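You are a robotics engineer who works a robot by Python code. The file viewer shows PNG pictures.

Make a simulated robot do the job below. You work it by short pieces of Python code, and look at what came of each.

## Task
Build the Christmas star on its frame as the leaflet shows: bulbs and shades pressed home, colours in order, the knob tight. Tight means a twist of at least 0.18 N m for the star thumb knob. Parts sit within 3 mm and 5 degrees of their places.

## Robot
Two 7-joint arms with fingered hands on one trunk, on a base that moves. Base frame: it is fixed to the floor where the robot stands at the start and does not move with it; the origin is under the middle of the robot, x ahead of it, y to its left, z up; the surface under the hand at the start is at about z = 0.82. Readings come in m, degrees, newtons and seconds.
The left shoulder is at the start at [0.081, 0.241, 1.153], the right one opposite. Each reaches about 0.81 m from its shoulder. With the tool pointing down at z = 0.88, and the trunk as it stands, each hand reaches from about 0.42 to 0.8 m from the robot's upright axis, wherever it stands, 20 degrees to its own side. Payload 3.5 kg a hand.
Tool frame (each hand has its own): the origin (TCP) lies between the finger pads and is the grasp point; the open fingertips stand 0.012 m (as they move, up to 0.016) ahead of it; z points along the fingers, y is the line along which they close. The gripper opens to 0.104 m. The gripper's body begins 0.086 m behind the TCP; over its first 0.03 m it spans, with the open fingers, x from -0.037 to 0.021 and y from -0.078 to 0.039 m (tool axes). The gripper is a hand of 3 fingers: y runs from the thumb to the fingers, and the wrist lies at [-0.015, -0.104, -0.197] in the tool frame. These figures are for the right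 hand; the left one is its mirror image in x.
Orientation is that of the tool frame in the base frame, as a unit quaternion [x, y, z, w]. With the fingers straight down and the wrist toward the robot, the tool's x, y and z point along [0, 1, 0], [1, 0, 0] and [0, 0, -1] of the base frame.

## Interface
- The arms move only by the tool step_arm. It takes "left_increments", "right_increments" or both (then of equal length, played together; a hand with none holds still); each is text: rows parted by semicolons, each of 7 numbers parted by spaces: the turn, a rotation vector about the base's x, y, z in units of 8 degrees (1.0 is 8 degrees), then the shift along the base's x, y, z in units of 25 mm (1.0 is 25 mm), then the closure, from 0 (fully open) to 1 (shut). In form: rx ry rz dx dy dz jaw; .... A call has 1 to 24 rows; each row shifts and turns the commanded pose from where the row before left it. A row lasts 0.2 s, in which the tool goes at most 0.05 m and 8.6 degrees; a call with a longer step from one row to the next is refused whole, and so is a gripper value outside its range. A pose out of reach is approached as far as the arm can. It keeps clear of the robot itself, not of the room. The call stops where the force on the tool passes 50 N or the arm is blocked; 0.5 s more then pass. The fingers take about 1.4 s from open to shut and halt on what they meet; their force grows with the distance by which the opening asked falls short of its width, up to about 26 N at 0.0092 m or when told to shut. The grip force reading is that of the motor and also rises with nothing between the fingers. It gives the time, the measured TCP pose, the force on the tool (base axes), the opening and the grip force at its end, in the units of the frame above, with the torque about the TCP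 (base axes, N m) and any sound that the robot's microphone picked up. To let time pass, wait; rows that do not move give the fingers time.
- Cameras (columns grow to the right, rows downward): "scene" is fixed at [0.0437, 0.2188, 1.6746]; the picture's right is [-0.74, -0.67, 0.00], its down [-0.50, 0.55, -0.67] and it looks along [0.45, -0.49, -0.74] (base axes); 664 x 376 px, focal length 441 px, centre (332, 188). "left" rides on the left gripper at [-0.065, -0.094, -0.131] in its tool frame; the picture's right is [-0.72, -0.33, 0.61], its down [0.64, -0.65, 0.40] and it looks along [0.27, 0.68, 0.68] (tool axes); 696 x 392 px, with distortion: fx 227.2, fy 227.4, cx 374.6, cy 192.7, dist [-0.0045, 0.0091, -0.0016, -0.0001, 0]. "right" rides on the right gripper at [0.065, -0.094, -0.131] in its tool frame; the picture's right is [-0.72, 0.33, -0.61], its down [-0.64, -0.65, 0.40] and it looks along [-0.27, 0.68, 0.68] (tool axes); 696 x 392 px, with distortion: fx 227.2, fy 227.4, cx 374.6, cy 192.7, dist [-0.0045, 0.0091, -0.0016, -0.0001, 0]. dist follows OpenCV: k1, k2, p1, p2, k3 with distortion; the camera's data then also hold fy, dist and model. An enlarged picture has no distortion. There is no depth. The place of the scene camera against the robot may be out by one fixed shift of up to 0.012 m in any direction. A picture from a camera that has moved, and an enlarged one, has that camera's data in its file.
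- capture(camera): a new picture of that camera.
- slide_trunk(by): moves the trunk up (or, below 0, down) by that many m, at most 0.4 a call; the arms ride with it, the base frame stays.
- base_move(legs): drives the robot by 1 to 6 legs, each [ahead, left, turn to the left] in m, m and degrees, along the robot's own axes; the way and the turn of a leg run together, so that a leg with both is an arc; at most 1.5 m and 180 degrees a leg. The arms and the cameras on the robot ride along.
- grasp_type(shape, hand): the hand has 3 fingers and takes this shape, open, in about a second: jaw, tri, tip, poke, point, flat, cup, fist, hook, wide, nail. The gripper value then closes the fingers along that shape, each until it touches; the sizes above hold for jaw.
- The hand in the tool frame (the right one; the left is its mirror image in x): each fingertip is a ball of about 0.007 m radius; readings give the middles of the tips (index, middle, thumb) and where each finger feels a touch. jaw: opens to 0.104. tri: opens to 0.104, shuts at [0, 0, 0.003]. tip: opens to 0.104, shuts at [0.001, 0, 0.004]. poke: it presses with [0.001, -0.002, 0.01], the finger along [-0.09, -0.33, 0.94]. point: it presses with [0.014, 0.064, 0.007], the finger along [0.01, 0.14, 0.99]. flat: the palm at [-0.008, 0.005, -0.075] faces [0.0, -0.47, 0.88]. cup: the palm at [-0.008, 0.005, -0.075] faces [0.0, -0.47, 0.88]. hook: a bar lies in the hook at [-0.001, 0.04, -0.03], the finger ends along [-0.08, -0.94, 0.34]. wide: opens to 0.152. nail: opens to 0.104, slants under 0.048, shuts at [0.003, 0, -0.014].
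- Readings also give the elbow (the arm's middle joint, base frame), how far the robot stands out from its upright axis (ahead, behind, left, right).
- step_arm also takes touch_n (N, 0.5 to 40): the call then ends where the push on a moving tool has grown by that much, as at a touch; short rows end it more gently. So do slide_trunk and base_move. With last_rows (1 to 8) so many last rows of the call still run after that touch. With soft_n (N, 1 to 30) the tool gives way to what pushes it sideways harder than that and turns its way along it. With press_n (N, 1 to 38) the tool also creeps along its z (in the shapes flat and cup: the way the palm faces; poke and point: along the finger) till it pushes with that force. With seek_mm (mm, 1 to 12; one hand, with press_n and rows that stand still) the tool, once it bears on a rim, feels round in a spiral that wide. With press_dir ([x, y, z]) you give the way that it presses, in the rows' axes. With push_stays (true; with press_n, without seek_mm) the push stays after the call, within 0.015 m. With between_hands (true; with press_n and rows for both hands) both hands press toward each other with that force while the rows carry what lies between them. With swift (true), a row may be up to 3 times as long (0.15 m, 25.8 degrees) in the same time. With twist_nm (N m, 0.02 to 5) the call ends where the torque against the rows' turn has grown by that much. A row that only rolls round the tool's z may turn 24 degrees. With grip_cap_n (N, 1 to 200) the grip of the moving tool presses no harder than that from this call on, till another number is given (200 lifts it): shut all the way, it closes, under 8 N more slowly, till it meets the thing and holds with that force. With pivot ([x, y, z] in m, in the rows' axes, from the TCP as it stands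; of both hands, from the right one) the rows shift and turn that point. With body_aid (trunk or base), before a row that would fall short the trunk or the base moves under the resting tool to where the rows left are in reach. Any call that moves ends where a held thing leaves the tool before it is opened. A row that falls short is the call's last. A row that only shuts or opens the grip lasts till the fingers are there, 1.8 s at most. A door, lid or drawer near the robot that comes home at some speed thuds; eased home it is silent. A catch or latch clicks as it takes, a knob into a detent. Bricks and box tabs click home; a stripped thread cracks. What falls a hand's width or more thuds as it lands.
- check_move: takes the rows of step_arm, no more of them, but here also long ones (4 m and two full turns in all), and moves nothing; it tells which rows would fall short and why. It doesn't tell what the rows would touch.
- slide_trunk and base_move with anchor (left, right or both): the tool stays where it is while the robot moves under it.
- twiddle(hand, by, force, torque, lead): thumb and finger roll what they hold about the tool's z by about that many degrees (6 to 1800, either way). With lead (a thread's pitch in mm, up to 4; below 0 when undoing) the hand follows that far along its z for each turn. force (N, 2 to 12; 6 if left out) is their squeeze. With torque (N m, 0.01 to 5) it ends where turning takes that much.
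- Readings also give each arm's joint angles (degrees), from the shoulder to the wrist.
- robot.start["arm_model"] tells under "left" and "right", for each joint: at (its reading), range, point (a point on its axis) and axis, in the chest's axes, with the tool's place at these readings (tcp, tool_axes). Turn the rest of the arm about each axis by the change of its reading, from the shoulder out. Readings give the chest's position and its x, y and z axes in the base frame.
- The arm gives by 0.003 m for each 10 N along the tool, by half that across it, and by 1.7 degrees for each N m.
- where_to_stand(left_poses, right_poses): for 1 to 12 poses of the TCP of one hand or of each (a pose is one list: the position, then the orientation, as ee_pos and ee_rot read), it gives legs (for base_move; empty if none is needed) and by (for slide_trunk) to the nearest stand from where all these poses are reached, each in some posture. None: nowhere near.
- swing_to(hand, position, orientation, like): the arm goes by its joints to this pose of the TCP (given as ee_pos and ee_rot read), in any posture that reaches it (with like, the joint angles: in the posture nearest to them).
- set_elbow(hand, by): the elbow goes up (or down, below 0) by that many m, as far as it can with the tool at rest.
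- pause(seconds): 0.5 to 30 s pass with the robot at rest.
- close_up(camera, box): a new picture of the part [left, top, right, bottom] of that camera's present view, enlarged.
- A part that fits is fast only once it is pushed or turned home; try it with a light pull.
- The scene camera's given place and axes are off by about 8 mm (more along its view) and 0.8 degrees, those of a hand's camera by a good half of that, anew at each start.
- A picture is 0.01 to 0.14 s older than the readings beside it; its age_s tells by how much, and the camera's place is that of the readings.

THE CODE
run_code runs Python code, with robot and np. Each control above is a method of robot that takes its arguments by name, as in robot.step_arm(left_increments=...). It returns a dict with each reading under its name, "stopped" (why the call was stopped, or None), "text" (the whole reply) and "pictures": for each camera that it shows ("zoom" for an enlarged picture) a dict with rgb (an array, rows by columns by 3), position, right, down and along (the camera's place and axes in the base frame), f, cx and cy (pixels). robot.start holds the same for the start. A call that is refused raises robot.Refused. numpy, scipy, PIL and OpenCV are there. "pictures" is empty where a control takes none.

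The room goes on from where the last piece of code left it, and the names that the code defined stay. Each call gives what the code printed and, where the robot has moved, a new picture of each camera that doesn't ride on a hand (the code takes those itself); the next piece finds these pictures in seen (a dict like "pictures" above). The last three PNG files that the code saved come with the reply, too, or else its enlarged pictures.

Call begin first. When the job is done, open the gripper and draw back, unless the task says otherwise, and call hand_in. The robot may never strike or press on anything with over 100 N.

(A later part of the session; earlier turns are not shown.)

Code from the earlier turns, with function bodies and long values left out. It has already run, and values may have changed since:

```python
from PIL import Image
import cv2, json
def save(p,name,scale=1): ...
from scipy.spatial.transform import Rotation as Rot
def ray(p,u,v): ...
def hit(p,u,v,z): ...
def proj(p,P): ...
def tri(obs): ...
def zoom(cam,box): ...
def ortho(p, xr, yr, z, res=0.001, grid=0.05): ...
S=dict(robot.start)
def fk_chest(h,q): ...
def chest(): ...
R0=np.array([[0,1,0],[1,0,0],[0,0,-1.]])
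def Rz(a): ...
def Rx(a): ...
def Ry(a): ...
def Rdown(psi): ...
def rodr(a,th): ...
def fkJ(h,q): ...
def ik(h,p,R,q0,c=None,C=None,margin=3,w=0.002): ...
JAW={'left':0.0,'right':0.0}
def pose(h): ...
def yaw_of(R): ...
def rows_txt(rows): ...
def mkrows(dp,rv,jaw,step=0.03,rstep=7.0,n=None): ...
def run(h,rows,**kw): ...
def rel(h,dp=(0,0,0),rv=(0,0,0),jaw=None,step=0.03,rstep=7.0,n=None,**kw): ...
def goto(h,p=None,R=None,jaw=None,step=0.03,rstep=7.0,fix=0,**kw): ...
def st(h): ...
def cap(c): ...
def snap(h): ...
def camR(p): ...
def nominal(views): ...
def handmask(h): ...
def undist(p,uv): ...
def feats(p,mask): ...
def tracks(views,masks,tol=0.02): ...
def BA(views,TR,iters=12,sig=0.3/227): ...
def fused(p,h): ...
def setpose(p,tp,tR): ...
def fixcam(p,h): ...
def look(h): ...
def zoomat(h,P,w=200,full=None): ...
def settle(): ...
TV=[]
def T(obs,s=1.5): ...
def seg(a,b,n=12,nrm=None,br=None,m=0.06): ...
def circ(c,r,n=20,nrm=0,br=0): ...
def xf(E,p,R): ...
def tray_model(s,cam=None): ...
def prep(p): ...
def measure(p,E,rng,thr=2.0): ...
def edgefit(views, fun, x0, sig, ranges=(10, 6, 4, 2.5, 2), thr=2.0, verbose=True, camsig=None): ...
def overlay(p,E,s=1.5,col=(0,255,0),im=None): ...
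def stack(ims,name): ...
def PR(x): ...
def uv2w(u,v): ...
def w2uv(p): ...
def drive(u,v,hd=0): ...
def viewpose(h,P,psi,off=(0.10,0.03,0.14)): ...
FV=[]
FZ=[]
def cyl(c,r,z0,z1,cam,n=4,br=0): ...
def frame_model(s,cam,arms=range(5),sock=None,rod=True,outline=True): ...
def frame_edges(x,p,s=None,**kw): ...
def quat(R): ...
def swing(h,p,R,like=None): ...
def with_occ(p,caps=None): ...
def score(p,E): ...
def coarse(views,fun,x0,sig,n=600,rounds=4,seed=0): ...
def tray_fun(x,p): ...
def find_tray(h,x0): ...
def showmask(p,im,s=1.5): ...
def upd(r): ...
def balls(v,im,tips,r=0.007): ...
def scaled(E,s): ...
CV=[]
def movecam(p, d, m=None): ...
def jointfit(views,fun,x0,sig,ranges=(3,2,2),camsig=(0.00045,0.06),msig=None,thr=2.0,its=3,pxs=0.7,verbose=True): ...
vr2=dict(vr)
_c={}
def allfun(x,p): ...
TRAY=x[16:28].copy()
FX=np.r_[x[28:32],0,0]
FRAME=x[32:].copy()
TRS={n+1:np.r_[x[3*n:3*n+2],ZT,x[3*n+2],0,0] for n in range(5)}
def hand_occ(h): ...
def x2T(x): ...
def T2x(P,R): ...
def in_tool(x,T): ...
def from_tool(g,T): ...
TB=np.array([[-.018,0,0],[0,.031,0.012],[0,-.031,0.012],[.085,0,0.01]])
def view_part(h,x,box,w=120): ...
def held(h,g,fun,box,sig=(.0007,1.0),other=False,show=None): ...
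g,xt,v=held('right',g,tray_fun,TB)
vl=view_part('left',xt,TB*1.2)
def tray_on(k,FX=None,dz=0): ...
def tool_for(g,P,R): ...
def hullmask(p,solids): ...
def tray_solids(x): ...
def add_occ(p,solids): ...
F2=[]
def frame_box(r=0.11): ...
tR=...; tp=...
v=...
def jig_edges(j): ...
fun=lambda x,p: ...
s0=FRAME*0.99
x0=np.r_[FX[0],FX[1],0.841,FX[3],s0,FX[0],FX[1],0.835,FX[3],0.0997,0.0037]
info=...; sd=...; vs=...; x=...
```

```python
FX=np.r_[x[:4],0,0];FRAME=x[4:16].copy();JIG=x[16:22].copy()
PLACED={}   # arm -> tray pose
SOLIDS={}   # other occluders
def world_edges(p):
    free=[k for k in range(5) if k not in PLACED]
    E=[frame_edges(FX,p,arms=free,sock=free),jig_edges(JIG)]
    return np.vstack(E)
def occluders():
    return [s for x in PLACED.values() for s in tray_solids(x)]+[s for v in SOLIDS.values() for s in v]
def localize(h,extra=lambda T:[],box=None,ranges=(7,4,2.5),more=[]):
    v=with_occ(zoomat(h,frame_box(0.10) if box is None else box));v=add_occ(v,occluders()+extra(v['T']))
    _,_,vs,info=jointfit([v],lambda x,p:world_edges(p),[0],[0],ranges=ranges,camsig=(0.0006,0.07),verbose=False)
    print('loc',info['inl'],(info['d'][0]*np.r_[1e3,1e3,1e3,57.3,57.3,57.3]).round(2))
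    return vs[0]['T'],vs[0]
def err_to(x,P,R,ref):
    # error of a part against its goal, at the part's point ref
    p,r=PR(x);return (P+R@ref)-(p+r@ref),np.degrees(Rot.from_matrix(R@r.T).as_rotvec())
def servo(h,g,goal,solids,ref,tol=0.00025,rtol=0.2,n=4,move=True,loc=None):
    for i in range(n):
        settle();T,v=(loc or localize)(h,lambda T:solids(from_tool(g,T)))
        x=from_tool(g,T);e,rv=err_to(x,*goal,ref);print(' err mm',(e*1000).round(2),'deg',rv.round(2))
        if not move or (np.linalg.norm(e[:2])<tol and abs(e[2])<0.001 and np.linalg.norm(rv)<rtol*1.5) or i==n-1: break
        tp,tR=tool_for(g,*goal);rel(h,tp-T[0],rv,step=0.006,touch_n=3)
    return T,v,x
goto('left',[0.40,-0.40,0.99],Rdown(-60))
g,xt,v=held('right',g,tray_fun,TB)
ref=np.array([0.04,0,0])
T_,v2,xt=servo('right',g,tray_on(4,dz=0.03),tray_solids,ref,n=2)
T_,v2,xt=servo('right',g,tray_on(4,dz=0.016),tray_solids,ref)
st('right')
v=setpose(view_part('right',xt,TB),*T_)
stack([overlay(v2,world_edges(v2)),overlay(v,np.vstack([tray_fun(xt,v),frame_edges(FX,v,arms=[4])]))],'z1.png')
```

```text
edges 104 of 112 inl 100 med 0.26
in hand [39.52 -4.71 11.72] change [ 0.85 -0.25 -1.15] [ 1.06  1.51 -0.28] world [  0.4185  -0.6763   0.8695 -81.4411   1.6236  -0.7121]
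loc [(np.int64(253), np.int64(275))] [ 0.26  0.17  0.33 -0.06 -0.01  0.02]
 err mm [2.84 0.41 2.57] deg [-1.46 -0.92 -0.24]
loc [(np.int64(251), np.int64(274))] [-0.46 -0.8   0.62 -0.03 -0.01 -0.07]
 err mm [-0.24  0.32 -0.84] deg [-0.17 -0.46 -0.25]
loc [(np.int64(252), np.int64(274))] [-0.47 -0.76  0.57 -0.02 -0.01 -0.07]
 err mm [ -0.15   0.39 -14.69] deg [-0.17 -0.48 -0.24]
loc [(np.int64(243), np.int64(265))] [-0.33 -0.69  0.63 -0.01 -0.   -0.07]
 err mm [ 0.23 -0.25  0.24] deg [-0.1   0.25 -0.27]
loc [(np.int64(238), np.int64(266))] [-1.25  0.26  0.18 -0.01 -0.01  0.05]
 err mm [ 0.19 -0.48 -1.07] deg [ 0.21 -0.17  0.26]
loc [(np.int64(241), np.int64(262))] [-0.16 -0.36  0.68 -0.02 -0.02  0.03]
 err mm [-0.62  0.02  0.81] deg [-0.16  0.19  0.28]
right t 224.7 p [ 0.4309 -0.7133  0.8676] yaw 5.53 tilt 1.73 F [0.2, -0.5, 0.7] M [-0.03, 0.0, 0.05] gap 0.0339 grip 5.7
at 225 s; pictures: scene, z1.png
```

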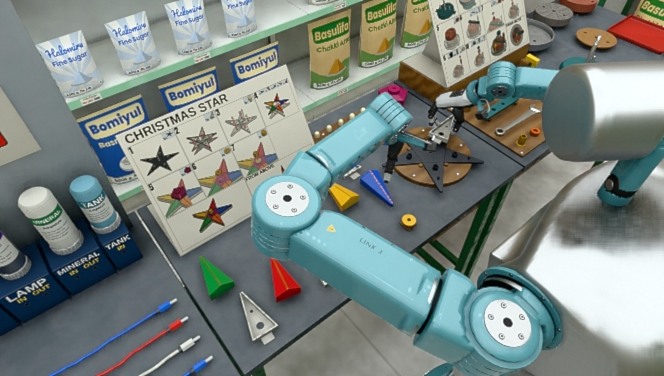

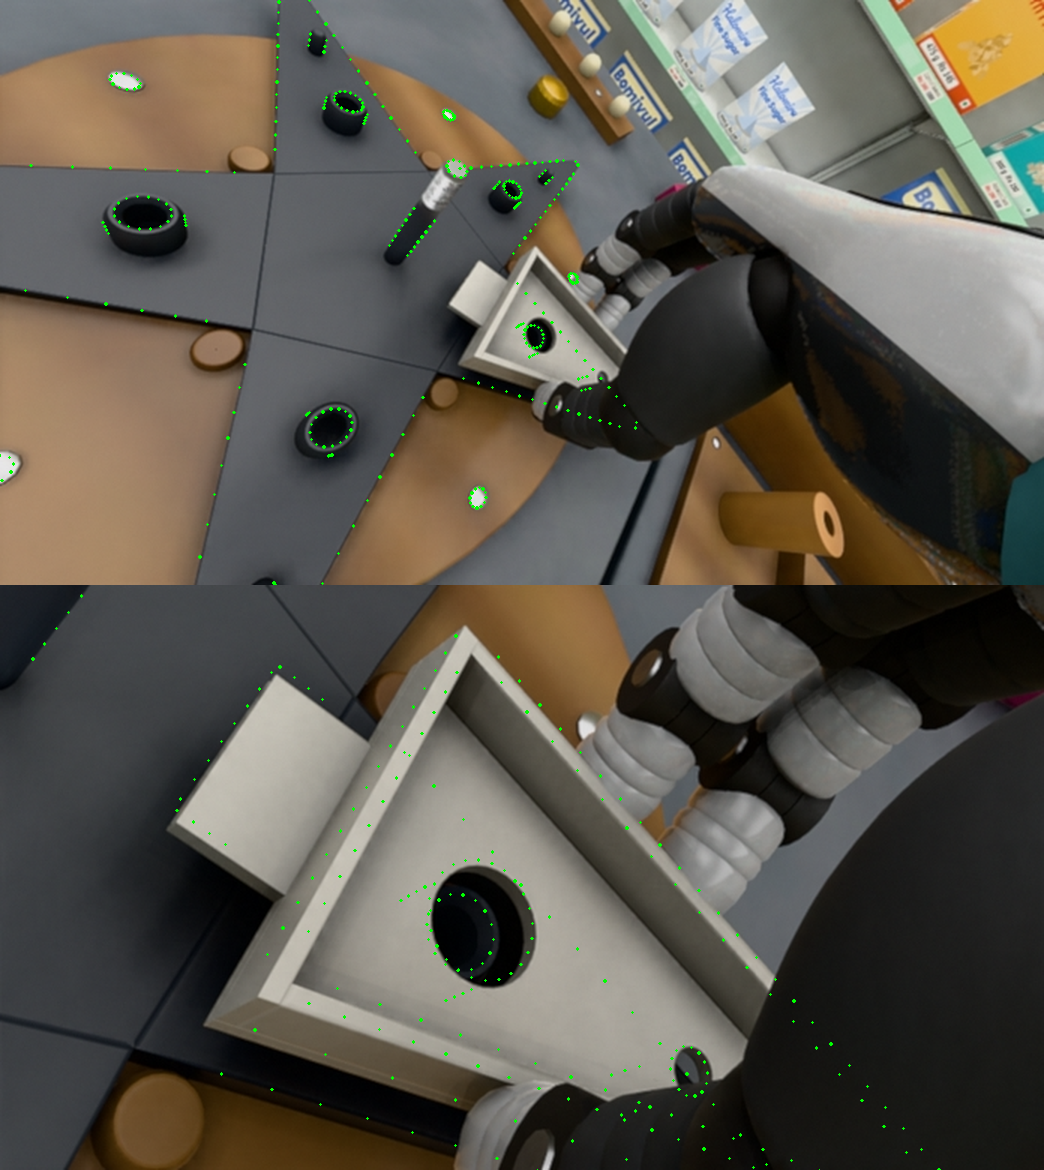

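```python
rel('right',(0,0,0.01))
def tray_model(s,cam=None):
    L,wb,wt,h,t,fl,xb,rb,xs,rs,tl,tw=s
    E=[]
    al=np.arctan2(wb-wt,L);ti=t/np.cos(al)
    for g in(1,-1):
        n=np.array([np.sin(al),g*np.cos(al),0])
        E.append(seg([0,g*wb,h],[L,g*wt,h],30,None,-n))
        E.append(seg([t,g*(wb-t*np.tan(al)-ti),h],[L*0.93,g*(wb-L*.93*np.tan(al)-ti),h],24,None,n))
        E.append(seg([0,g*wb,0],[L,g*wt,0],20,n,None))
        E.append(seg([-tl,g*tw,fl],[-tl*.4,g*tw,fl],6,None,[0,-g,0]))
        E.append(seg([-tl,g*tw,0],[-tl*.2,g*tw,0],5,[0,g,0],None))
        E.append(seg([0,g*wb,0],[0,g*(tw+.004),0],5,[-1,0,0],None))
    E.append(seg([0,wb,h],[0,-wb,h],18,None,[1,0,0]))
    E.append(seg([t,wb-2*ti,h],[t,-wb+2*ti,h],14,None,[-1,0,0]))
    E.append(seg([-tl,tw,fl],[-tl,-tw,fl],10,None,[1,0,0]))
    E.append(seg([L,wt,h],[L,-wt,h],2,None,[-1,0,0],m=0.2))
    E.append(circ([xb,0,fl],rb,24,0,1));E.append(circ([xs,0,fl],rs,14,0,1))
    return np.vstack(E)
TE=tray_model(TRAY)
def quality(views,fun,x):
    s=0
    for p in views:
        ok,q,n,vis=measure(p,fun(x,p),2);r=((proj(p,fun(x,p)[:,:3])-q)*n).sum(1);s+=(np.exp(-(r/0.7)**2)*ok).sum()
    return s
def multifit(views,fun,x,csig,fsig,starts=4,ranges=(5,3,2)):
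    best=[]
    for i in range(starts):
        x0=x if i==0 else coarse(views,fun,x,csig,n=200,seed=i)
        xt,sd,_=edgefit(views,fun,x0,fsig,ranges=ranges,verbose=False);best.append((quality(views,fun,xt),xt))
    best.sort(key=lambda a:-a[0]);print(' q',[round(b[0]) for b in best],'of',sum(measure(p,fun(best[0][1],p),2)[3].sum() for p in views));return best[0][1]
def held(h,g,fun,box,sig=(.0007,1.0),starts=4):
    x=from_tool(g,look(h)['T']);v=view_part(h,x,box);x=from_tool(g,v['T'])
    xt=multifit([v],fun,x,[sig[0]]*3+[sig[1]]*3,[.002,.002,.002,3,3,3],starts)
    g2=in_tool(xt,v['T']);print('in hand',(g2[0]*1000).round(2),'change',((g2[0]-g[0])*1000).round(2),np.degrees(Rot.from_matrix(g2[1]@g[1].T).as_rotvec()).round(2),'world',xt.round(4))
    return g2,xt,v
settle()
g,xt,v=held('right',g,tray_fun,TB,starts=8)
overlay(v,tray_fun(xt,v)).save('z1.png')
T_,v2,xt=servo('right',g,tray_on(4,dz=0.026),tray_solids,ref,n=2)
for d in [(0,0,0),(0.5,0,0),(0.5,0,0),(-1,0,0),(0,0.5,0),(0,0.5,0),(0,-1,0),(0,0,-1),(0,0,1),(0,0,0)]:
    rel('right',np.array(d)/1000);print(d,end=' ');servo('right',g,tray_on(4,dz=0.026),tray_solids,ref,move=False)
```

```text
q [98, 98, 98, 98, 98, 98, 98, 98] of 140
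in hand [39.26 -4.82 11.68] change [-0.25 -0.11 -0.04] [-0.32  0.08  0.18] world [  0.422   -0.6768   0.865  -82.1735   0.2001   0.5157]
loc [(np.int64(249), np.int64(269))] [-0.07  0.5   0.25 -0.02 -0.03  0.03]
 err mm [0.3  1.09 1.63] deg [-0.25  0.51  0.47]
loc [(np.int64(252), np.int64(271))] [ 0.88 -0.03  0.48  0.01 -0.02 -0.02]
 err mm [-0.16 -0.77  0.12] deg [ 0.11  0.14 -0.06]
(0, 0, 0) loc [(np.int64(246), np.int64(272))] [ 0.86 -0.02  0.54  0.   -0.03 -0.02]
 err mm [-0.14 -0.74  0.14] deg [ 0.11  0.14 -0.05]
(0.5, 0, 0) loc [(np.int64(249), np.int64(270))] [-0.04 -0.45 -0.39 -0.03  0.01 -0.02]
 err mm [-0.76  0.03  0.2 ] deg [ 0.1   0.17 -0.04]
(0.5, 0, 0) loc [(np.int64(245), np.int64(269))] [-0.6  -0.02 -0.   -0.02  0.01  0.01]
 err mm [-1.08 -0.34 -0.05] deg [ 0.09  0.16 -0.07]
(-1, 0, 0) loc [(np.int64(247), np.int64(267))] [-0.54  0.03  0.38  0.02  0.01 -0.02]
 err mm [-1.59 -0.74 -0.67] deg [ 0.1   0.18 -0.06]
(0, 0.5, 0) loc [(np.int64(254), np.int64(270))] [-0.16  0.38  0.04 -0.01 -0.   -0.03]
 err mm [-0.84 -1.46 -0.52] deg [ 0.09  0.15 -0.05]
(0, 0.5, 0) loc [(np.int64(250), np.int64(270))] [-0.13  0.46  0.01  0.    0.   -0.02]
 err mm [-0.9  -1.44 -0.57] deg [ 0.08  0.15 -0.06]
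(0, -1, 0) loc [(np.int64(249), np.int64(270))] [-0.26  0.53  1.04  0.01 -0.    0.01]
 err mm [-0.86 -0.04 -0.47] deg [ 0.08  0.13 -0.05]
(0, 0, -1) loc [(np.int64(246), np.int64(270))] [-0.74 -0.04  1.27  0.01 -0.02  0.01]
 err mm [-0.85 -0.05  0.64] deg [ 0.07  0.13 -0.06]
(0, 0, 1) loc [(np.int64(249), np.int64(270))] [-0.01 -0.58  0.69  0.01 -0.02 -0.08]
 err mm [-0.88 -0.08 -0.31] deg [ 0.07  0.13 -0.07]
(0, 0, 0) loc [(np.int64(250), np.int64(270))] [-0.04 -0.63  0.7   0.01 -0.01 -0.08]
 err mm [-0.84 -0.02 -0.25] deg [ 0.07  0.13 -0.06]
at 236 s; pictures: scene, z1.png
```

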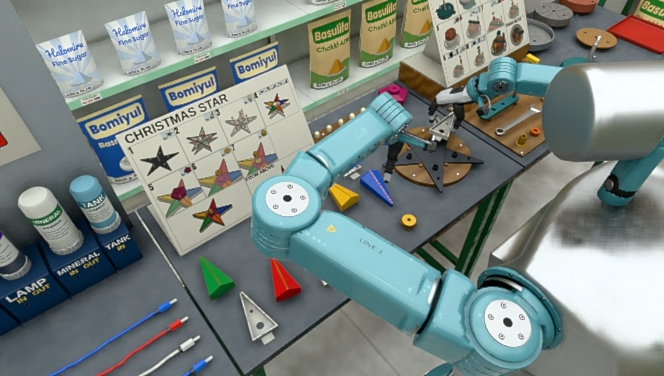

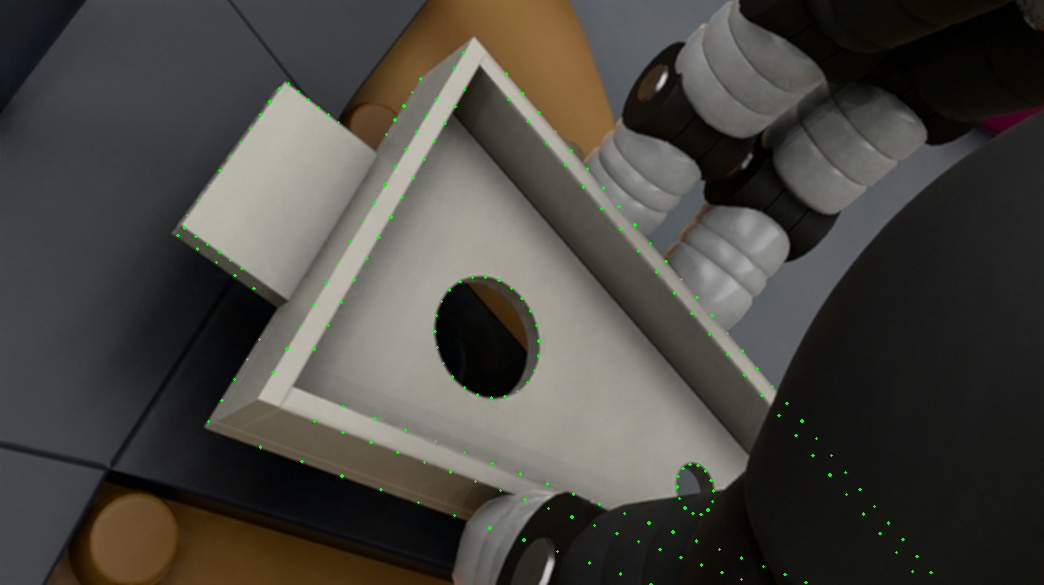

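```python
vh=v
views=[TV[1],TV[2],vr2,vl,vh]
TV[1]['who']=TV[2]['who']=0;vr2['who']=vl['who']=1;vh['who']=2
def fun(x,p):
    k=x[:12].tobytes()
    if k not in _c:_c[k]=tray_model(x[:12])
    w=p['who'];return xf(_c[k],*PR(x[12+6*w:18+6*w]))
s0=TRAY.copy()
x0=np.r_[s0,TRS[2],TRS[4],xt]
sig=[.001]*6+[0.00002,.001,0.00002,.001,.001,.001]+[.002,.002,.0005,1,0,0]*2+[.002,.002,.002,2,2,2]
x0[6]=0.02485;x0[8]=0.02485+0.03803
sig[6]=0;sig[8]=0
x,sd,vs,info=jointfit(views,fun,x0,sig,ranges=(4,3,2,2))
print((x[:12]*1000).round(2));print(x[12:].reshape(3,6).round(4));g2=in_tool(x[24:],vs[-1]['T']);print(g2[0]*1000,np.degrees(Rot.from_matrix(g2[1]@g[1].T).as_rotvec()),T2x(np.zeros(3),R0@g2[1]))
p=vs[-1];E=fun(x,p);ok,q,n,vis=measure(p,E,2.5);r=((proj(p,E[:,:3])-q)*n).sum(1)
im=overlay(p,E[ok&(np.abs(r)<0.5)],2);im=overlay(p,E[vis&~(ok&(np.abs(r)<0.5))],2,(255,0,0),im);im.save('z1.png')
```

```text
inl ['229/237', '222/227', '113/128', '0/107', '24/149'] med 0.10
[108.97  28.61   3.05  13.5    2.5    2.53  24.85   8.03  62.88   3.47
  15.23  12.06]
[[  0.3533  -0.1632   0.8211  -9.688    0.       0.    ]
 [  0.319   -0.3291   0.8211  -9.6368   0.       0.    ]
 [  0.4213  -0.6746   0.8672 -83.1541  -0.2492  -2.0628]]
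[41.53686615 -5.2324905   9.39838944] [ 2.58342818 -0.55276833  0.92018518] [  0.           0.           0.         -88.69422581   0.87818576
  -3.41723359]
at 236 s; pictures: z1.png
```

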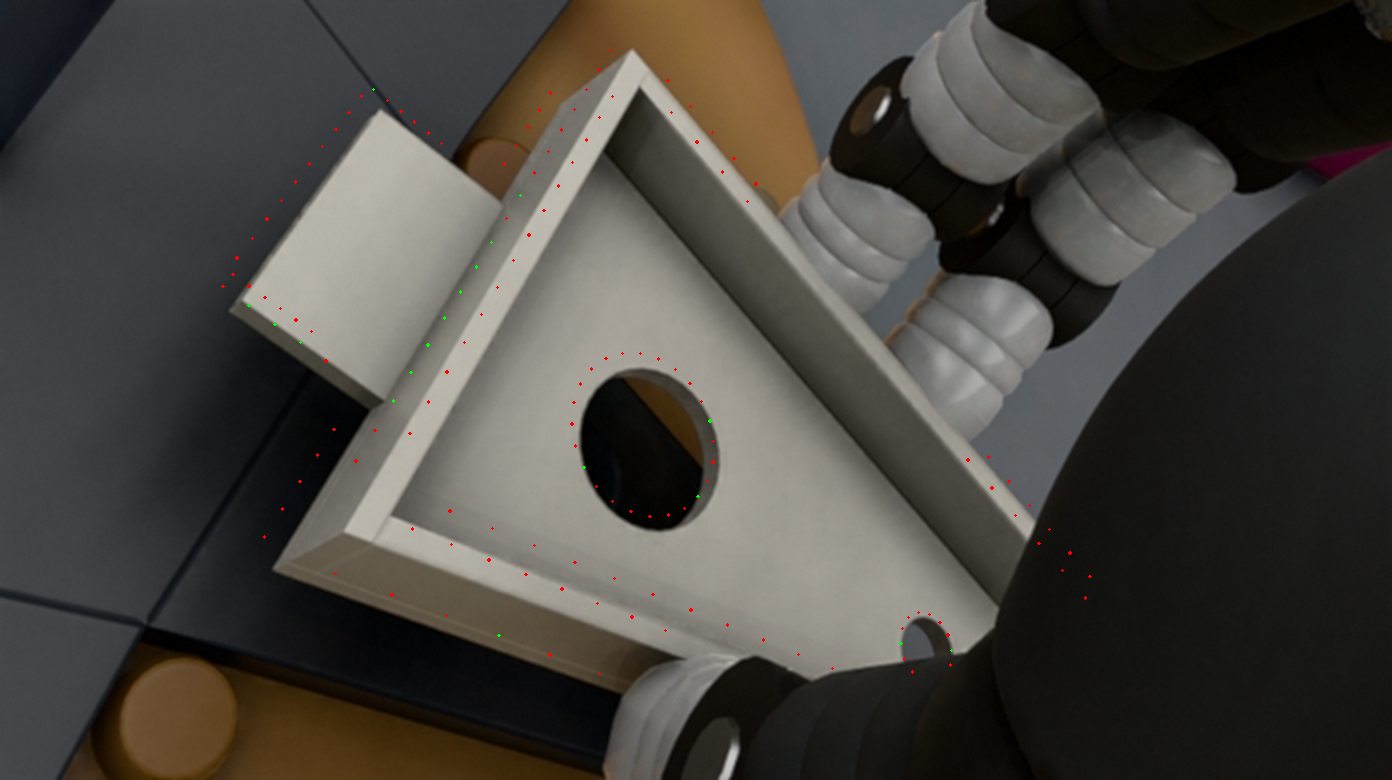

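```python
TRAY=np.array([108.97,28.61,3.05,13.5,2.5,2.5,24.85,8.0,62.88,3.5,15.2,12.05])/1000;TE=tray_model(TRAY);ZT=0.8211
def show_fit(p,E,s=1.5,im=None):
    ok,q,n,vis=measure(p,E,2.5);r=((proj(p,E[:,:3])-q)*n).sum(1);good=ok&(np.abs(r)<0.7)
    im=overlay(p,E[good],s,im=im) if good.any() else overlay(p,E[:1],s,im=im)
    return overlay(p,E[vis&~good],s,(255,0,0),im) if (vis&~good).any() else im
g,xt,v=held('right',g,tray_fun,TB,starts=4);print(T2x(np.zeros(3),R0@g[1]))
show_fit(v,tray_fun(xt,v),2).save('z1.png')
```

```text
q [112, 112, 112, 112] of 140
in hand [38.98 -5.01 12.18] change [-0.28 -0.18  0.51] [-0.25  0.   -0.49] world [  0.4225  -0.6749   0.8658 -81.035   -0.1115   0.337 ]
[  0.           0.           0.         -87.23171881   1.34158962
  -0.56895239]
at 236 s; pictures: z1.png
```

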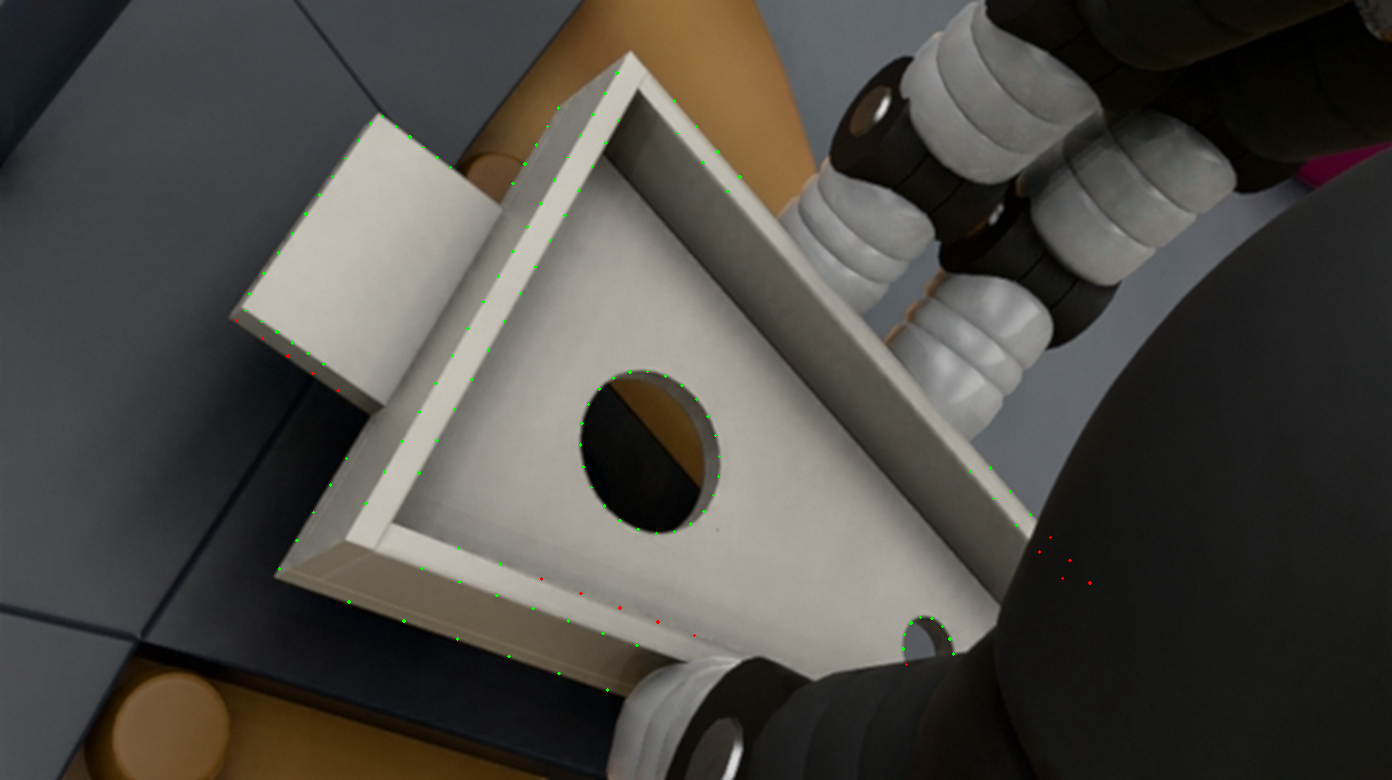

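```python
def servo(h,g,goal,solids,ref,tol=0.0004,rtol=0.35,n=6,move=True,loc=None,ztol=0.0012):
    for i in range(n):
        settle();T,v=(loc or localize)(h,lambda T:solids(from_tool(g,T)))
        x=from_tool(g,T);e,rv=err_to(x,*goal,ref);print(' err mm',(e*1000).round(2),'deg',rv.round(2))
        if not move or (np.linalg.norm(e[:2])<tol and abs(e[2])<ztol and np.linalg.norm(rv)<rtol*1.5) or i==n-1: break
        if np.linalg.norm(rv)<rtol: dp=e;rv=np.zeros(3)
        else: dp=tool_for(g,*goal)[0]-T[0]
        if np.linalg.norm(dp)<0.002: dp=dp*0.8
        rel(h,dp,rv,step=0.006,**({'touch_n':4} if np.linalg.norm(dp)>0.004 else {}))
    return T,v,x
def localize(h,extra=lambda T:[],box=None,ranges=(7,4,2.5),more=[]):
    v=with_occ(zoomat(h,frame_box(0.10) if box is None else box));v=add_occ(v,occluders()+extra(v['T']))
    _,_,vs,info=jointfit([v],lambda x,p:world_edges(p),[0],[0],ranges=ranges,camsig=(0.0006,0.07),verbose=False)
    print('loc %d/%d'%info['inl'][0],(info['d'][0][:3]*1e3).round(1),end=' ')
    return vs[0]['T'],vs[0]
T_,v2,xt=servo('right',g,tray_on(4,dz=0.016),tray_solids,ref)
r=rel('right',(0,0,-0.018),step=0.001,touch_n=2.5);st('right');print(S.get('right_touch'))
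settle();g2,xt,v=held('right',g,tray_fun,TB,starts=2)
T_,v2,xt=servo('right',g2,tray_on(4),tray_solids,ref,move=False)
Image.fromarray(v['rgb']).resize((1044,585),Image.LANCZOS).save('z1.png')
```

```text
loc 247/270 [-0.  -0.6  0.7]  err mm [-1.05  0.21 -9.78] deg [ 0.05  0.36 -0.56]
loc 244/266 [-0.3  0.6  0.1]  err mm [ 0.01 -0.46 -1.11] deg [ 0.06 -0.25 -0.07]
loc 243/267 [-0.5 -0.3 -0.2]  err mm [ 0.81  0.26 -0.12] deg [ 0.06 -0.27 -0.08]
loc 242/264 [-0.4  0.2  0.6]  err mm [-0.75  0.26  0.01] deg [ 0.05 -0.26 -0.08]
loc 238/267 [-0.1 -0.4 -0.1]  err mm [ 0.99 -0.29 -0.09] deg [ 0.05 -0.27 -0.07]
loc 237/265 [ 0.6 -0.   0.5]  err mm [ 0.19 -1.02 -0.03] deg [ 0.03 -0.29 -0.06]
STOP stopped in row 18 (right hand): the force on the tool changed by as much as was asked; the commanded pose now lies on the row's line, as far along as the tool got
right t 246.2 p [ 0.4312 -0.7135  0.8535] yaw 5.68 tilt 1.39 F [-1.1, -0.5, 1.8] M [0.01, -0.02, 0.02] gap 0.0348 grip 6.2
[[0.0103, 0.0181, 0.0045], [-0.0085, 0.0149, 0.004], [0.0019, -0.0225, 0.0018]]
 q [108, 108] of 139
in hand [39.6  -4.91 11.45] change [ 0.61  0.1  -0.73] [-0.08  0.1  -0.06] world [  0.4223  -0.6744   0.8411 -81.478    0.1189  -0.1789]
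loc 235/255 [-0.1 -0.1  0.2]  err mm [-0.47 -0.71 -0.5 ] deg [-0.1  -0.19 -0.03]
at 247 s; pictures: scene, z1.png
```

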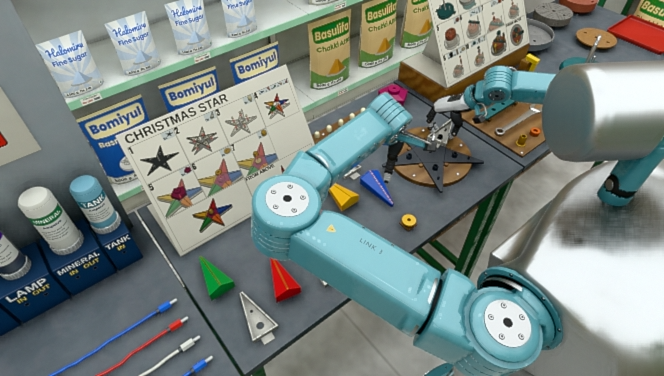

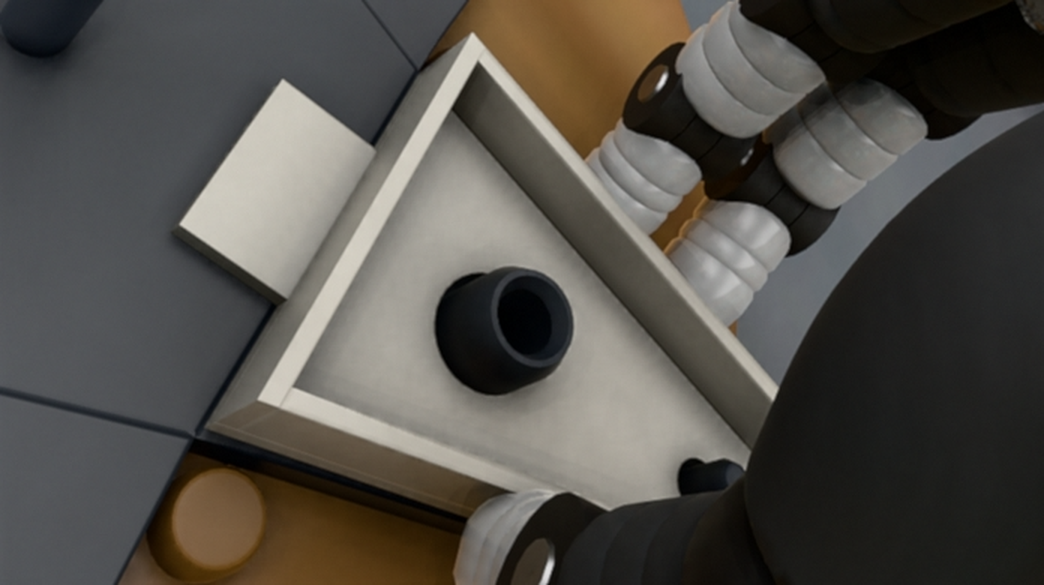

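```python
rel('right',jaw=0.48);rel('right',n=2);st('right');print(S.get('right_touch'))
rel('right',(0,0,0.02),step=0.005);rel('right',(0,0,0.07))
def check_tray(h,k):
    PLACED[k]=T2x(*tray_on(k));settle();T,_=localize(h)
    v=setpose(view_part(h,PLACED[k],np.vstack([TB,[.112,0,0.01]])),*T)
    x=multifit([v],tray_fun,PLACED[k],[.0005,.0005,.0003,.5,.3,.3],[.002,.002,.002,3,3,3],2)
    e,rv=err_to(x,*tray_on(k),ref);print('tray',k,'off',(-e*1000).round(2),(-rv).round(2));PLACED[k]=x
    return show_fit(v,tray_fun(x,v))
check_tray('right',4).save('z1.png')
goto('left',[0.38,-0.05,1.05],Rdown(-30))
def over_part(h,x,gx,flip=False,dz=0.09,back=0.03):
    P,R=PR(x);G=P+R@[gx,0,0];psi=x[3]+(90 if (h=='right')!=flip else -90);Rt=Rdown(psi)
    return G+[0,0,dz]-back*Rt[:,1],Rt
rel('right',(0,0,0.03))
p,R=over_part('right',TRS[3],0.0385,dz=0.15);r=goto('right',p,R);st('right');print(S['right_joint angles'],S['right_elbow'])
```

```text
right t 249.1 p [ 0.4313 -0.7135  0.8532] yaw 5.68 tilt 1.39 F [0.2, -0.6, -0.9] M [0.0, 0.0, -0.01] gap 0.0535 grip 0.0
None
loc 260/292 [-0.1  0.3  0.5]  q [176, 176] of 197
tray 4 off [0.52 0.56 0.37] [ 0.12  0.33 -0.1 ]
right t 258.8 p [ 0.3622 -0.2811  0.9751] yaw 76.79 tilt 0.26 F [0.5, 0.7, -0.3] M [-0.01, -0.02, -0.01] gap 0.0535 grip 0.0
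[87.9, 9.5, -72.1, 94.9, 82.0, -69.4, -4.5] [0.2464, -0.6335, 1.0991]
at 259 s; pictures: scene, z1.png
```

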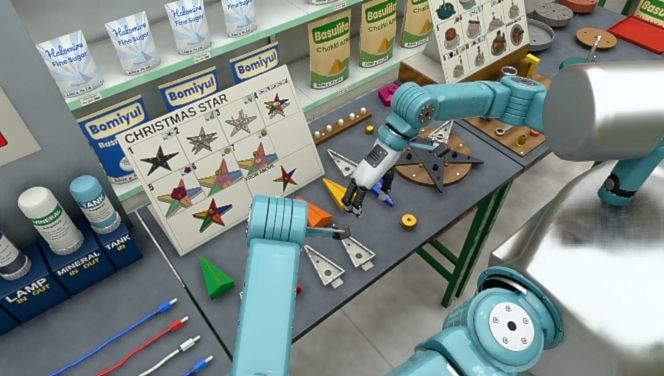

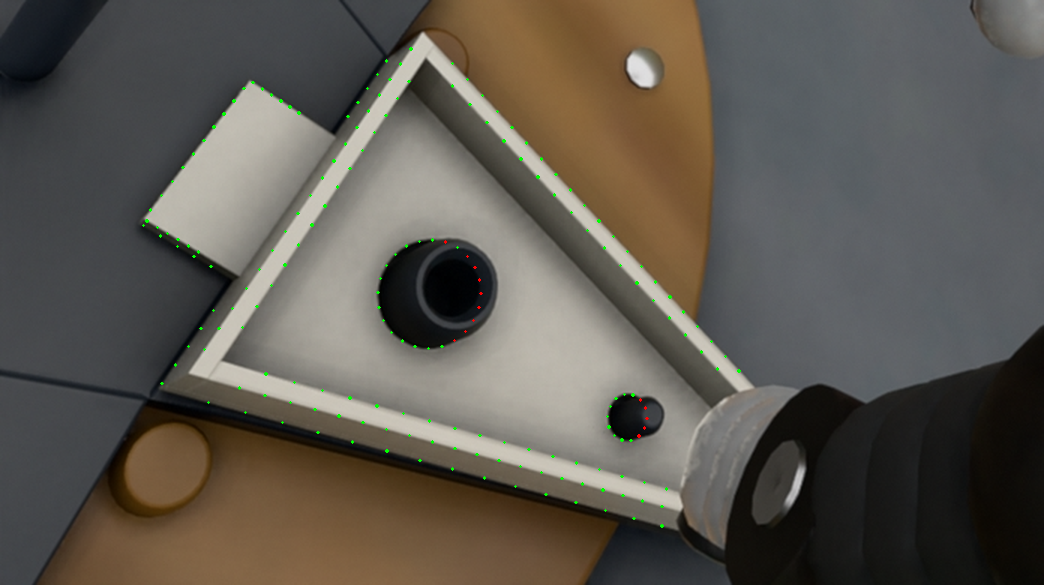

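```python
TBF=np.vstack([TB,[.112,0,0.01]])
def pick_tray(h,n,flip=False):
    p,R=over_part(h,TRS[n],0.0385,flip,dz=0.085,back=0.02);goto(h,p,R,jaw=0.48);settle()
    v=view_part(h,TRS[n],TBF);x=multifit([v],tray_fun,TRS[n],[.001,.001,0,.6,0,0],[.002,.002,.0005,2,0,0],2);print('found',x.round(4),(x-TRS[n]).round(4))
    x=np.r_[(x[:2]+TRS[n][:2])/2 if np.abs(x[:2]-TRS[n][:2]).max()<0.0015 else x[:2],ZT,x[3],0,0]
    p,R=over_part(h,x,0.0385,flip,dz=0.04,back=0.002);goto(h,p,R,fix=1)
    r=goto(h,p-[0,0,0.02],R,step=0.006,touch_n=3)
    if r['stopped']: st(h);return None
    r=rel(h,(0,0,-0.010),step=0.001,touch_n=1.5);st(h)
    if r['stopped'] and pose(h)[0][2]>ZT+0.0145: return None
    rel(h,(0,0,0.001 if r['stopped'] else 0.0015))
    rel(h,jaw=1.0,grip_cap_n=7);rel(h,n=4);st(h);print(S[h+'_fingertips'],S.get(h+'_touch'))
    v=view_part(h,x,TB);xt=multifit([v],tray_fun,x,[.0015,.0015,0.0003,2,0.3,0.3],[.002,.002,.002,3,3,3],5);g=in_tool(xt,v['T']);print(xt.round(4))
    rel(h,(0,0,0.016),step=0.004);rel(h,(0,0,0.06),step=0.015);settle();st(h)
    g,xt,v=held(h,g,tray_fun,TB,starts=2);show_fit(v,tray_fun(xt,v)).save('z1.png')
    return g
g=pick_tray('right',3)
```

```text
q [189, 189] of 197
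found [  0.3302  -0.2418   0.8213 -13.1462   0.       0.    ] [-0.0001  0.0007 -0.0001 -0.002   0.      0.    ]
right t 265.2 p [ 0.3664 -0.2528  0.8321] yaw 76.67 tilt 0.26 F [-0.2, 0.5, 1.3] M [0.08, -0.05, 0.04] gap 0.0535 grip 0.1
right t 268.1 p [ 0.3672 -0.252   0.8327] yaw 76.79 tilt 0.16 F [-0.4, 0.4, -0.2] M [0.02, 0.0, -0.03] gap 0.0349 grip 6.0
[[0.0093, 0.0244, 0.0042], [-0.0088, 0.0196, 0.0042], [-0.0018, -0.0281, 0.0032]] [[0.0107, 0.0174, 0.0045], [-0.0084, 0.0149, 0.004], [0.0011, -0.0231, 0.0028]]
 q [121, 56, 49, 48, 47] of 143
[  0.3289  -0.2476   0.8211 -11.1408   0.256    0.075 ]
right t 270.9 p [ 0.3668 -0.253   0.9099] yaw 76.79 tilt 0.16 F [-0.4, 0.0, 0.4] M [0.0, 0.02, 0.02] gap 0.0327 grip 7.4
 q [115, 114] of 144
in hand [38.49 -4.09 12.75] change [0.09 0.23 0.92] [-0.64 -0.88  0.25] world [  0.3283  -0.2483   0.8976 -11.3208  -0.618    0.7   ]
at 271 s; pictures: scene, z1.png
```

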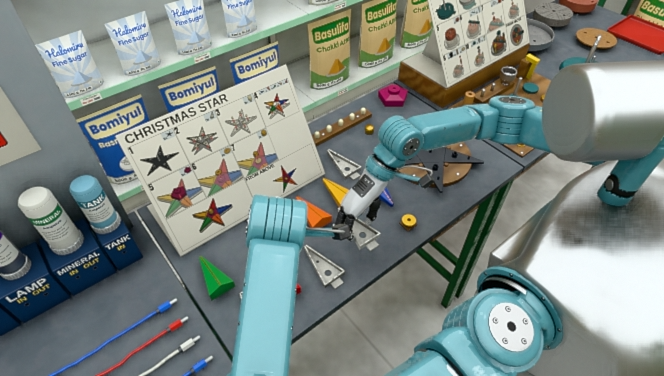

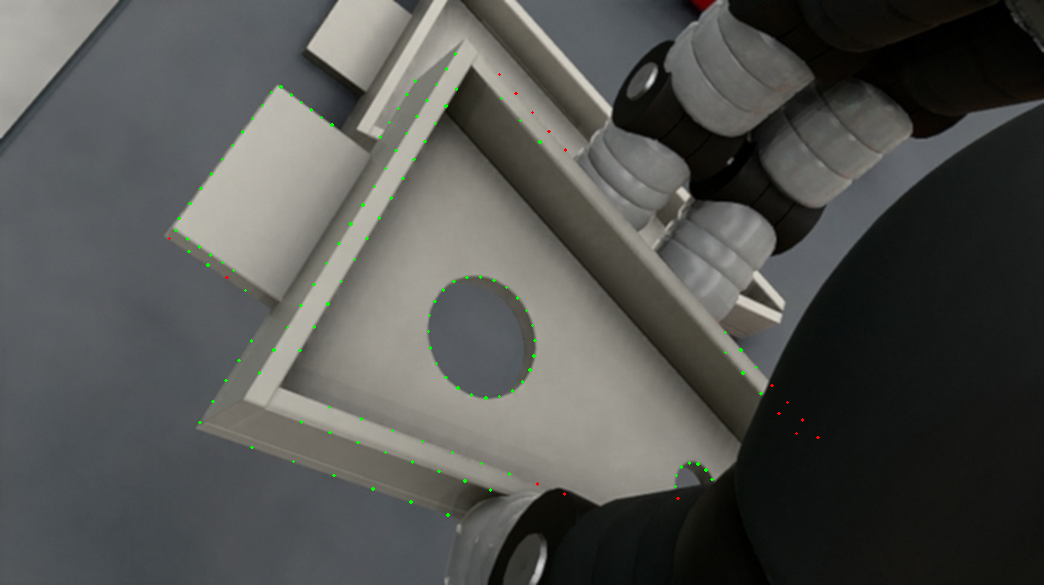

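```python
def path_rows(h,way,step=0.03,rstep=7.0):
    p0,Ra=pose(h);rows=[]
    for p,R in way:
        rows+=mkrows(np.array(p)-p0,np.degrees(Rot.from_matrix(R@Ra.T).as_rotvec()),JAW[h],step,rstep);p0=np.array(p);Ra=R
    return rows
def check(h,way):
    rows=path_rows(h,way,step=0.1,rstep=30)
    r=robot.check_move(**{h+'_increments':rows_txt(rows[:24])});print('check:',r['text'][:600]);return r
def follow(h,way,**kw):
    for p,R in way:
        r=goto(h,p,R,**kw)
        e=np.linalg.norm(pose(h)[0]-p);er=np.degrees(Rot.from_matrix(R@pose(h)[1].T).magnitude())
        if r['stopped'] or e>0.005 or er>2: print('SHORT',e,er,[l for l in r['text'].split('\n') if 'reach' in l]);return False
    print(h,'q',S[h+'_joint angles'],'elbow',S[h+'_elbow']);return True
pp,RR=pose('right');tp,tR=tool_for(g,*tray_on(3,dz=0.11));tp2,_=tool_for(g,*tray_on(3))
way=[([pp[0],pp[1],0.965],RR),([0.38,-0.55,0.965],Rdown(10)),(tp,tR),(tp2,tR)]
r=check('right',way);print(r.keys())
```

```text
check: every row is in reach
right fingertips at the last pose, as now bent (base frame): [[0.364, -0.689, 0.848], [0.347, -0.693, 0.848], [0.334, -0.646, 0.849]]
dict_keys(['stopped', 'text', 'every row is in reach', 'right fingertips at the last pose, as now bent (base frame)', 'pictures'])
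at 271 s; pictures: scene
```

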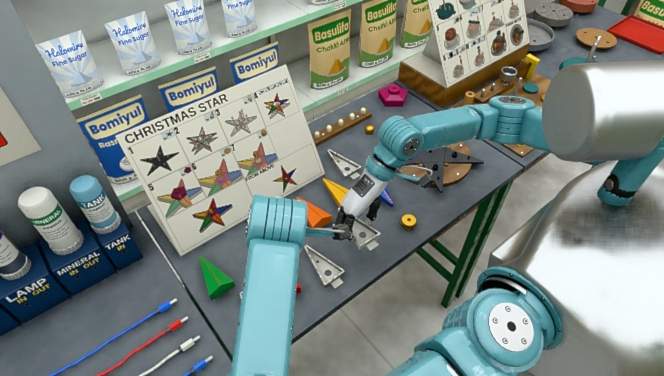

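```python
def place_tray(h,g,k):
    tp,tR=tool_for(g,*tray_on(k,dz=0.035))
    if not follow(h,[(tp,tR)],step=0.015,touch_n=4): return g,False
    settle();g,xt,v=held(h,g,tray_fun,TB,starts=3)
    servo(h,g,tray_on(k,dz=0.026),tray_solids,ref,n=2)
    T_,v2,xt=servo(h,g,tray_on(k,dz=0.016),tray_solids,ref,tol=0.0006)
    r=rel(h,(0,0,-0.019),step=0.001,touch_n=2.5);st(h)
    settle();g,xt,v=held(h,g,tray_fun,TB,starts=3)
    T_,v2,xt=servo(h,g,tray_on(k),tray_solids,ref,move=False)
    stack([show_fit(v2,world_edges(v2)),show_fit(v,tray_fun(from_tool(g,v['T']),v))],'z1.png')
    return g,abs(xt[2]-FX[2])<0.0015
def release_tray(h,k):
    rel(h,jaw=0.48);rel(h,n=2);print(S.get(h+'_touch'))
    rel(h,(0,0,0.02),step=0.005);rel(h,(0,0,0.07));check_tray(h,k).save('z2.png')
if follow('right',way[:3]):
    g,ok=place_tray('right',g,3);print(ok)
    if ok: release_tray('right',3)
```

```text
right q [94.9, 50.9, -81.8, 121.4, 57.4, -115.2, 118.1] elbow [0.1272, -0.8107, 1.1352]
right q [93.0, 52.0, -95.1, 120.4, 50.3, -103.2, 123.3] elbow [0.1236, -0.8124, 1.1235]
 q [104, 104, 104] of 144
in hand [38.92 -4.02 11.8 ] change [ 0.43  0.07 -0.95] [1.25 0.92 0.01] world [   0.3807   -0.6552    0.877  -153.2265    1.1913   -1.2786]
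loc 191/213 [-1.   0.4  0.3]  err mm [-0.97  2.38 -9.83] deg [-1.69  0.53 -0.38]
loc 184/203 [-0.7 -0.1  0. ]  err mm [ 1.07 -0.35  0.53] deg [ 0.2  -0.05 -0.16]
loc 186/203 [-0.7 -0.1  0.1]  err mm [ 1.06 -0.29 -9.52] deg [ 0.2  -0.05 -0.16]
loc 176/202 [-1.  -0.   0.8]  err mm [-0.75 -1.99  0.52] deg [ 0.11  0.01 -0.18]
loc 180/201 [-0.8 -0.5  0.1]  err mm [ 0.11 -0.36 -0.05] deg [ 0.15 -0.04 -0.16]
STOP stopped in row 19 (right hand): the force on the tool changed by as much as was asked; the commanded pose now lies on the row's line, as far along as the tool got
right t 290.2 p [ 0.3453 -0.6741  0.8532] yaw -65.40 tilt 0.80 F [0.0, 0.2, 0.5] M [0.0, -0.01, -0.03] gap 0.0342 grip 6.9
 q [104, 104, 104] of 143
in hand [39.28 -4.25 11.52] change [ 0.36 -0.24 -0.29] [ 0.26  0.17 -0.  ] world [ 3.792000e-01 -6.535000e-01  8.413000e-01 -1.534697e+02  1.018000e-01
 -1.493000e-01]
loc 167/185 [-0.6  0.6  0. ]  err mm [ 0.26  0.33 -0.51] deg [-0.16  0.03 -0.09]
True
None
loc 199/229 [-1.2 -0.3  0.5]  q [164, 164] of 190
tray 3 off [-0.16 -0.37  0.18] [ 0.33 -0.06  0.56]
at 296 s; pictures: scene, z1.png, z2.png
```

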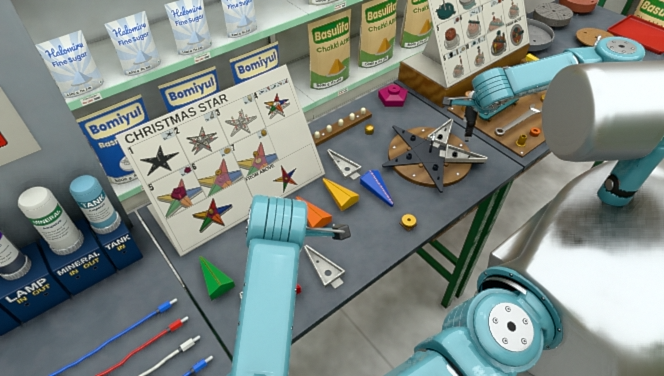

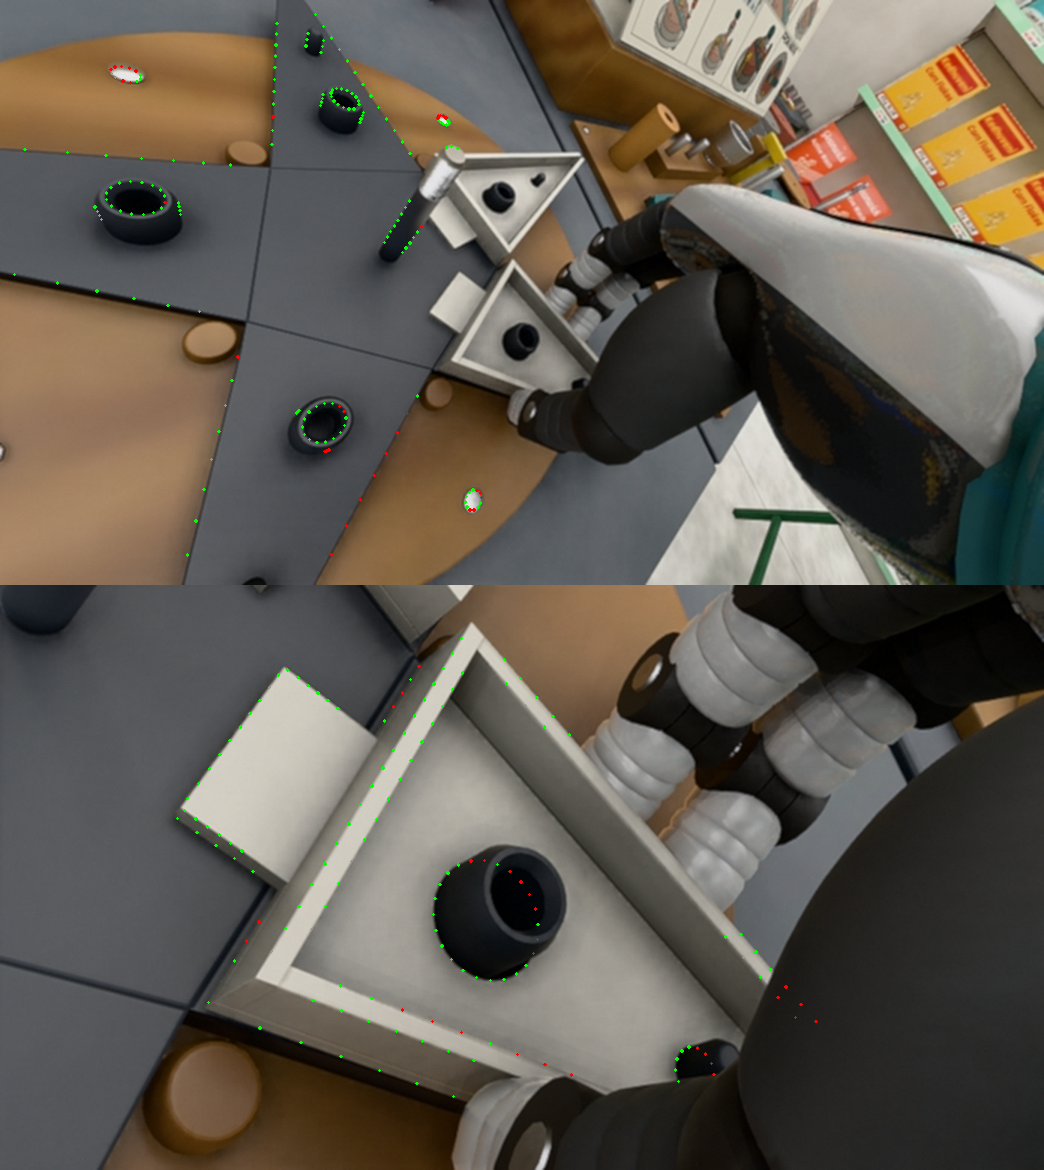

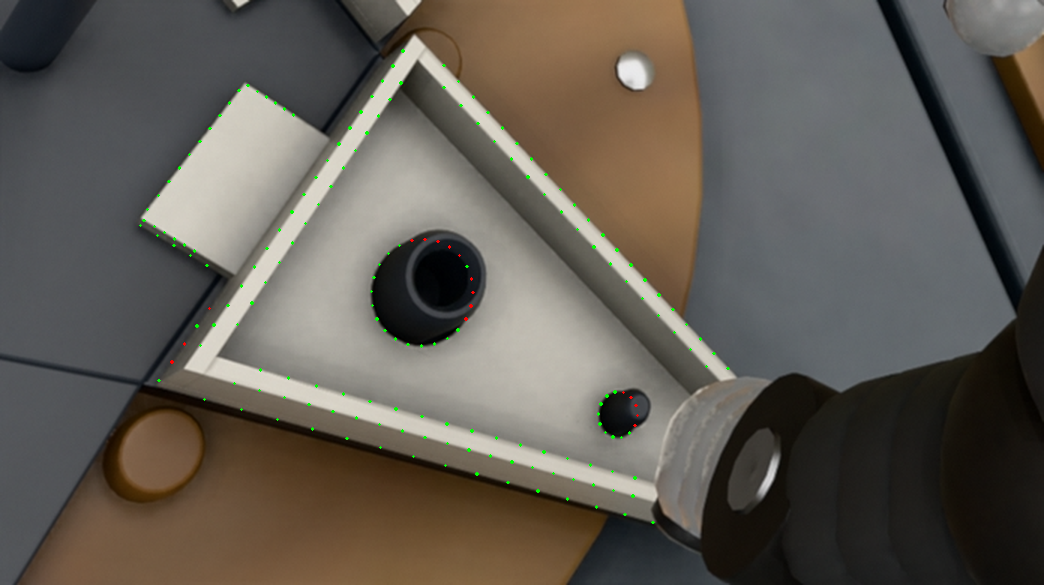

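```python
follow('right',[([0.36,-0.66,1.0],Rdown(-20)),([0.36,-0.64,1.0],Rdown(40))])
p=CV[17+3]
for z in (0.05,0.1,0.15): print('base edge',hit(p,614,247,z).round(3),hit(p,650,330,z).round(3),hit(p,660,200,z).round(3))
ps=seen['scene']
for n,(u,v) in {'legfoot':(447,303),'bar':(418,252),'leg2':(583,190)}.items(): print(n,w2uv(hit(ps,u,v,0.0)).round(3))
save(look('right'),'z1.png',1.5);save(look('left'),'z2.png',1.5);save(zoom('scene',[380,150,600,340]),'z3.png',1.5)
```

```text
right q [102.2, 68.3, -84.5, 112.2, 97.4, -60.2, -6.2] elbow [0.0466, -0.8514, 1.1646]
base edge [ 0.198 -0.131  0.05 ] [0.198 0.099 0.05 ] [ 0.057 -0.269  0.05 ]
base edge [ 0.205 -0.119  0.1  ] [0.205 0.1   0.1  ] [ 0.071 -0.251  0.1  ]
base edge [ 0.212 -0.108  0.15 ] [0.212 0.101 0.15 ] [ 0.084 -0.233  0.15 ]
legfoot [ 0.396 -0.683]
bar [ 0.647 -0.768]
leg2 [ 0.398 -1.698]
at 300 s; pictures: scene, z1.png, z2.png, z3.png
```

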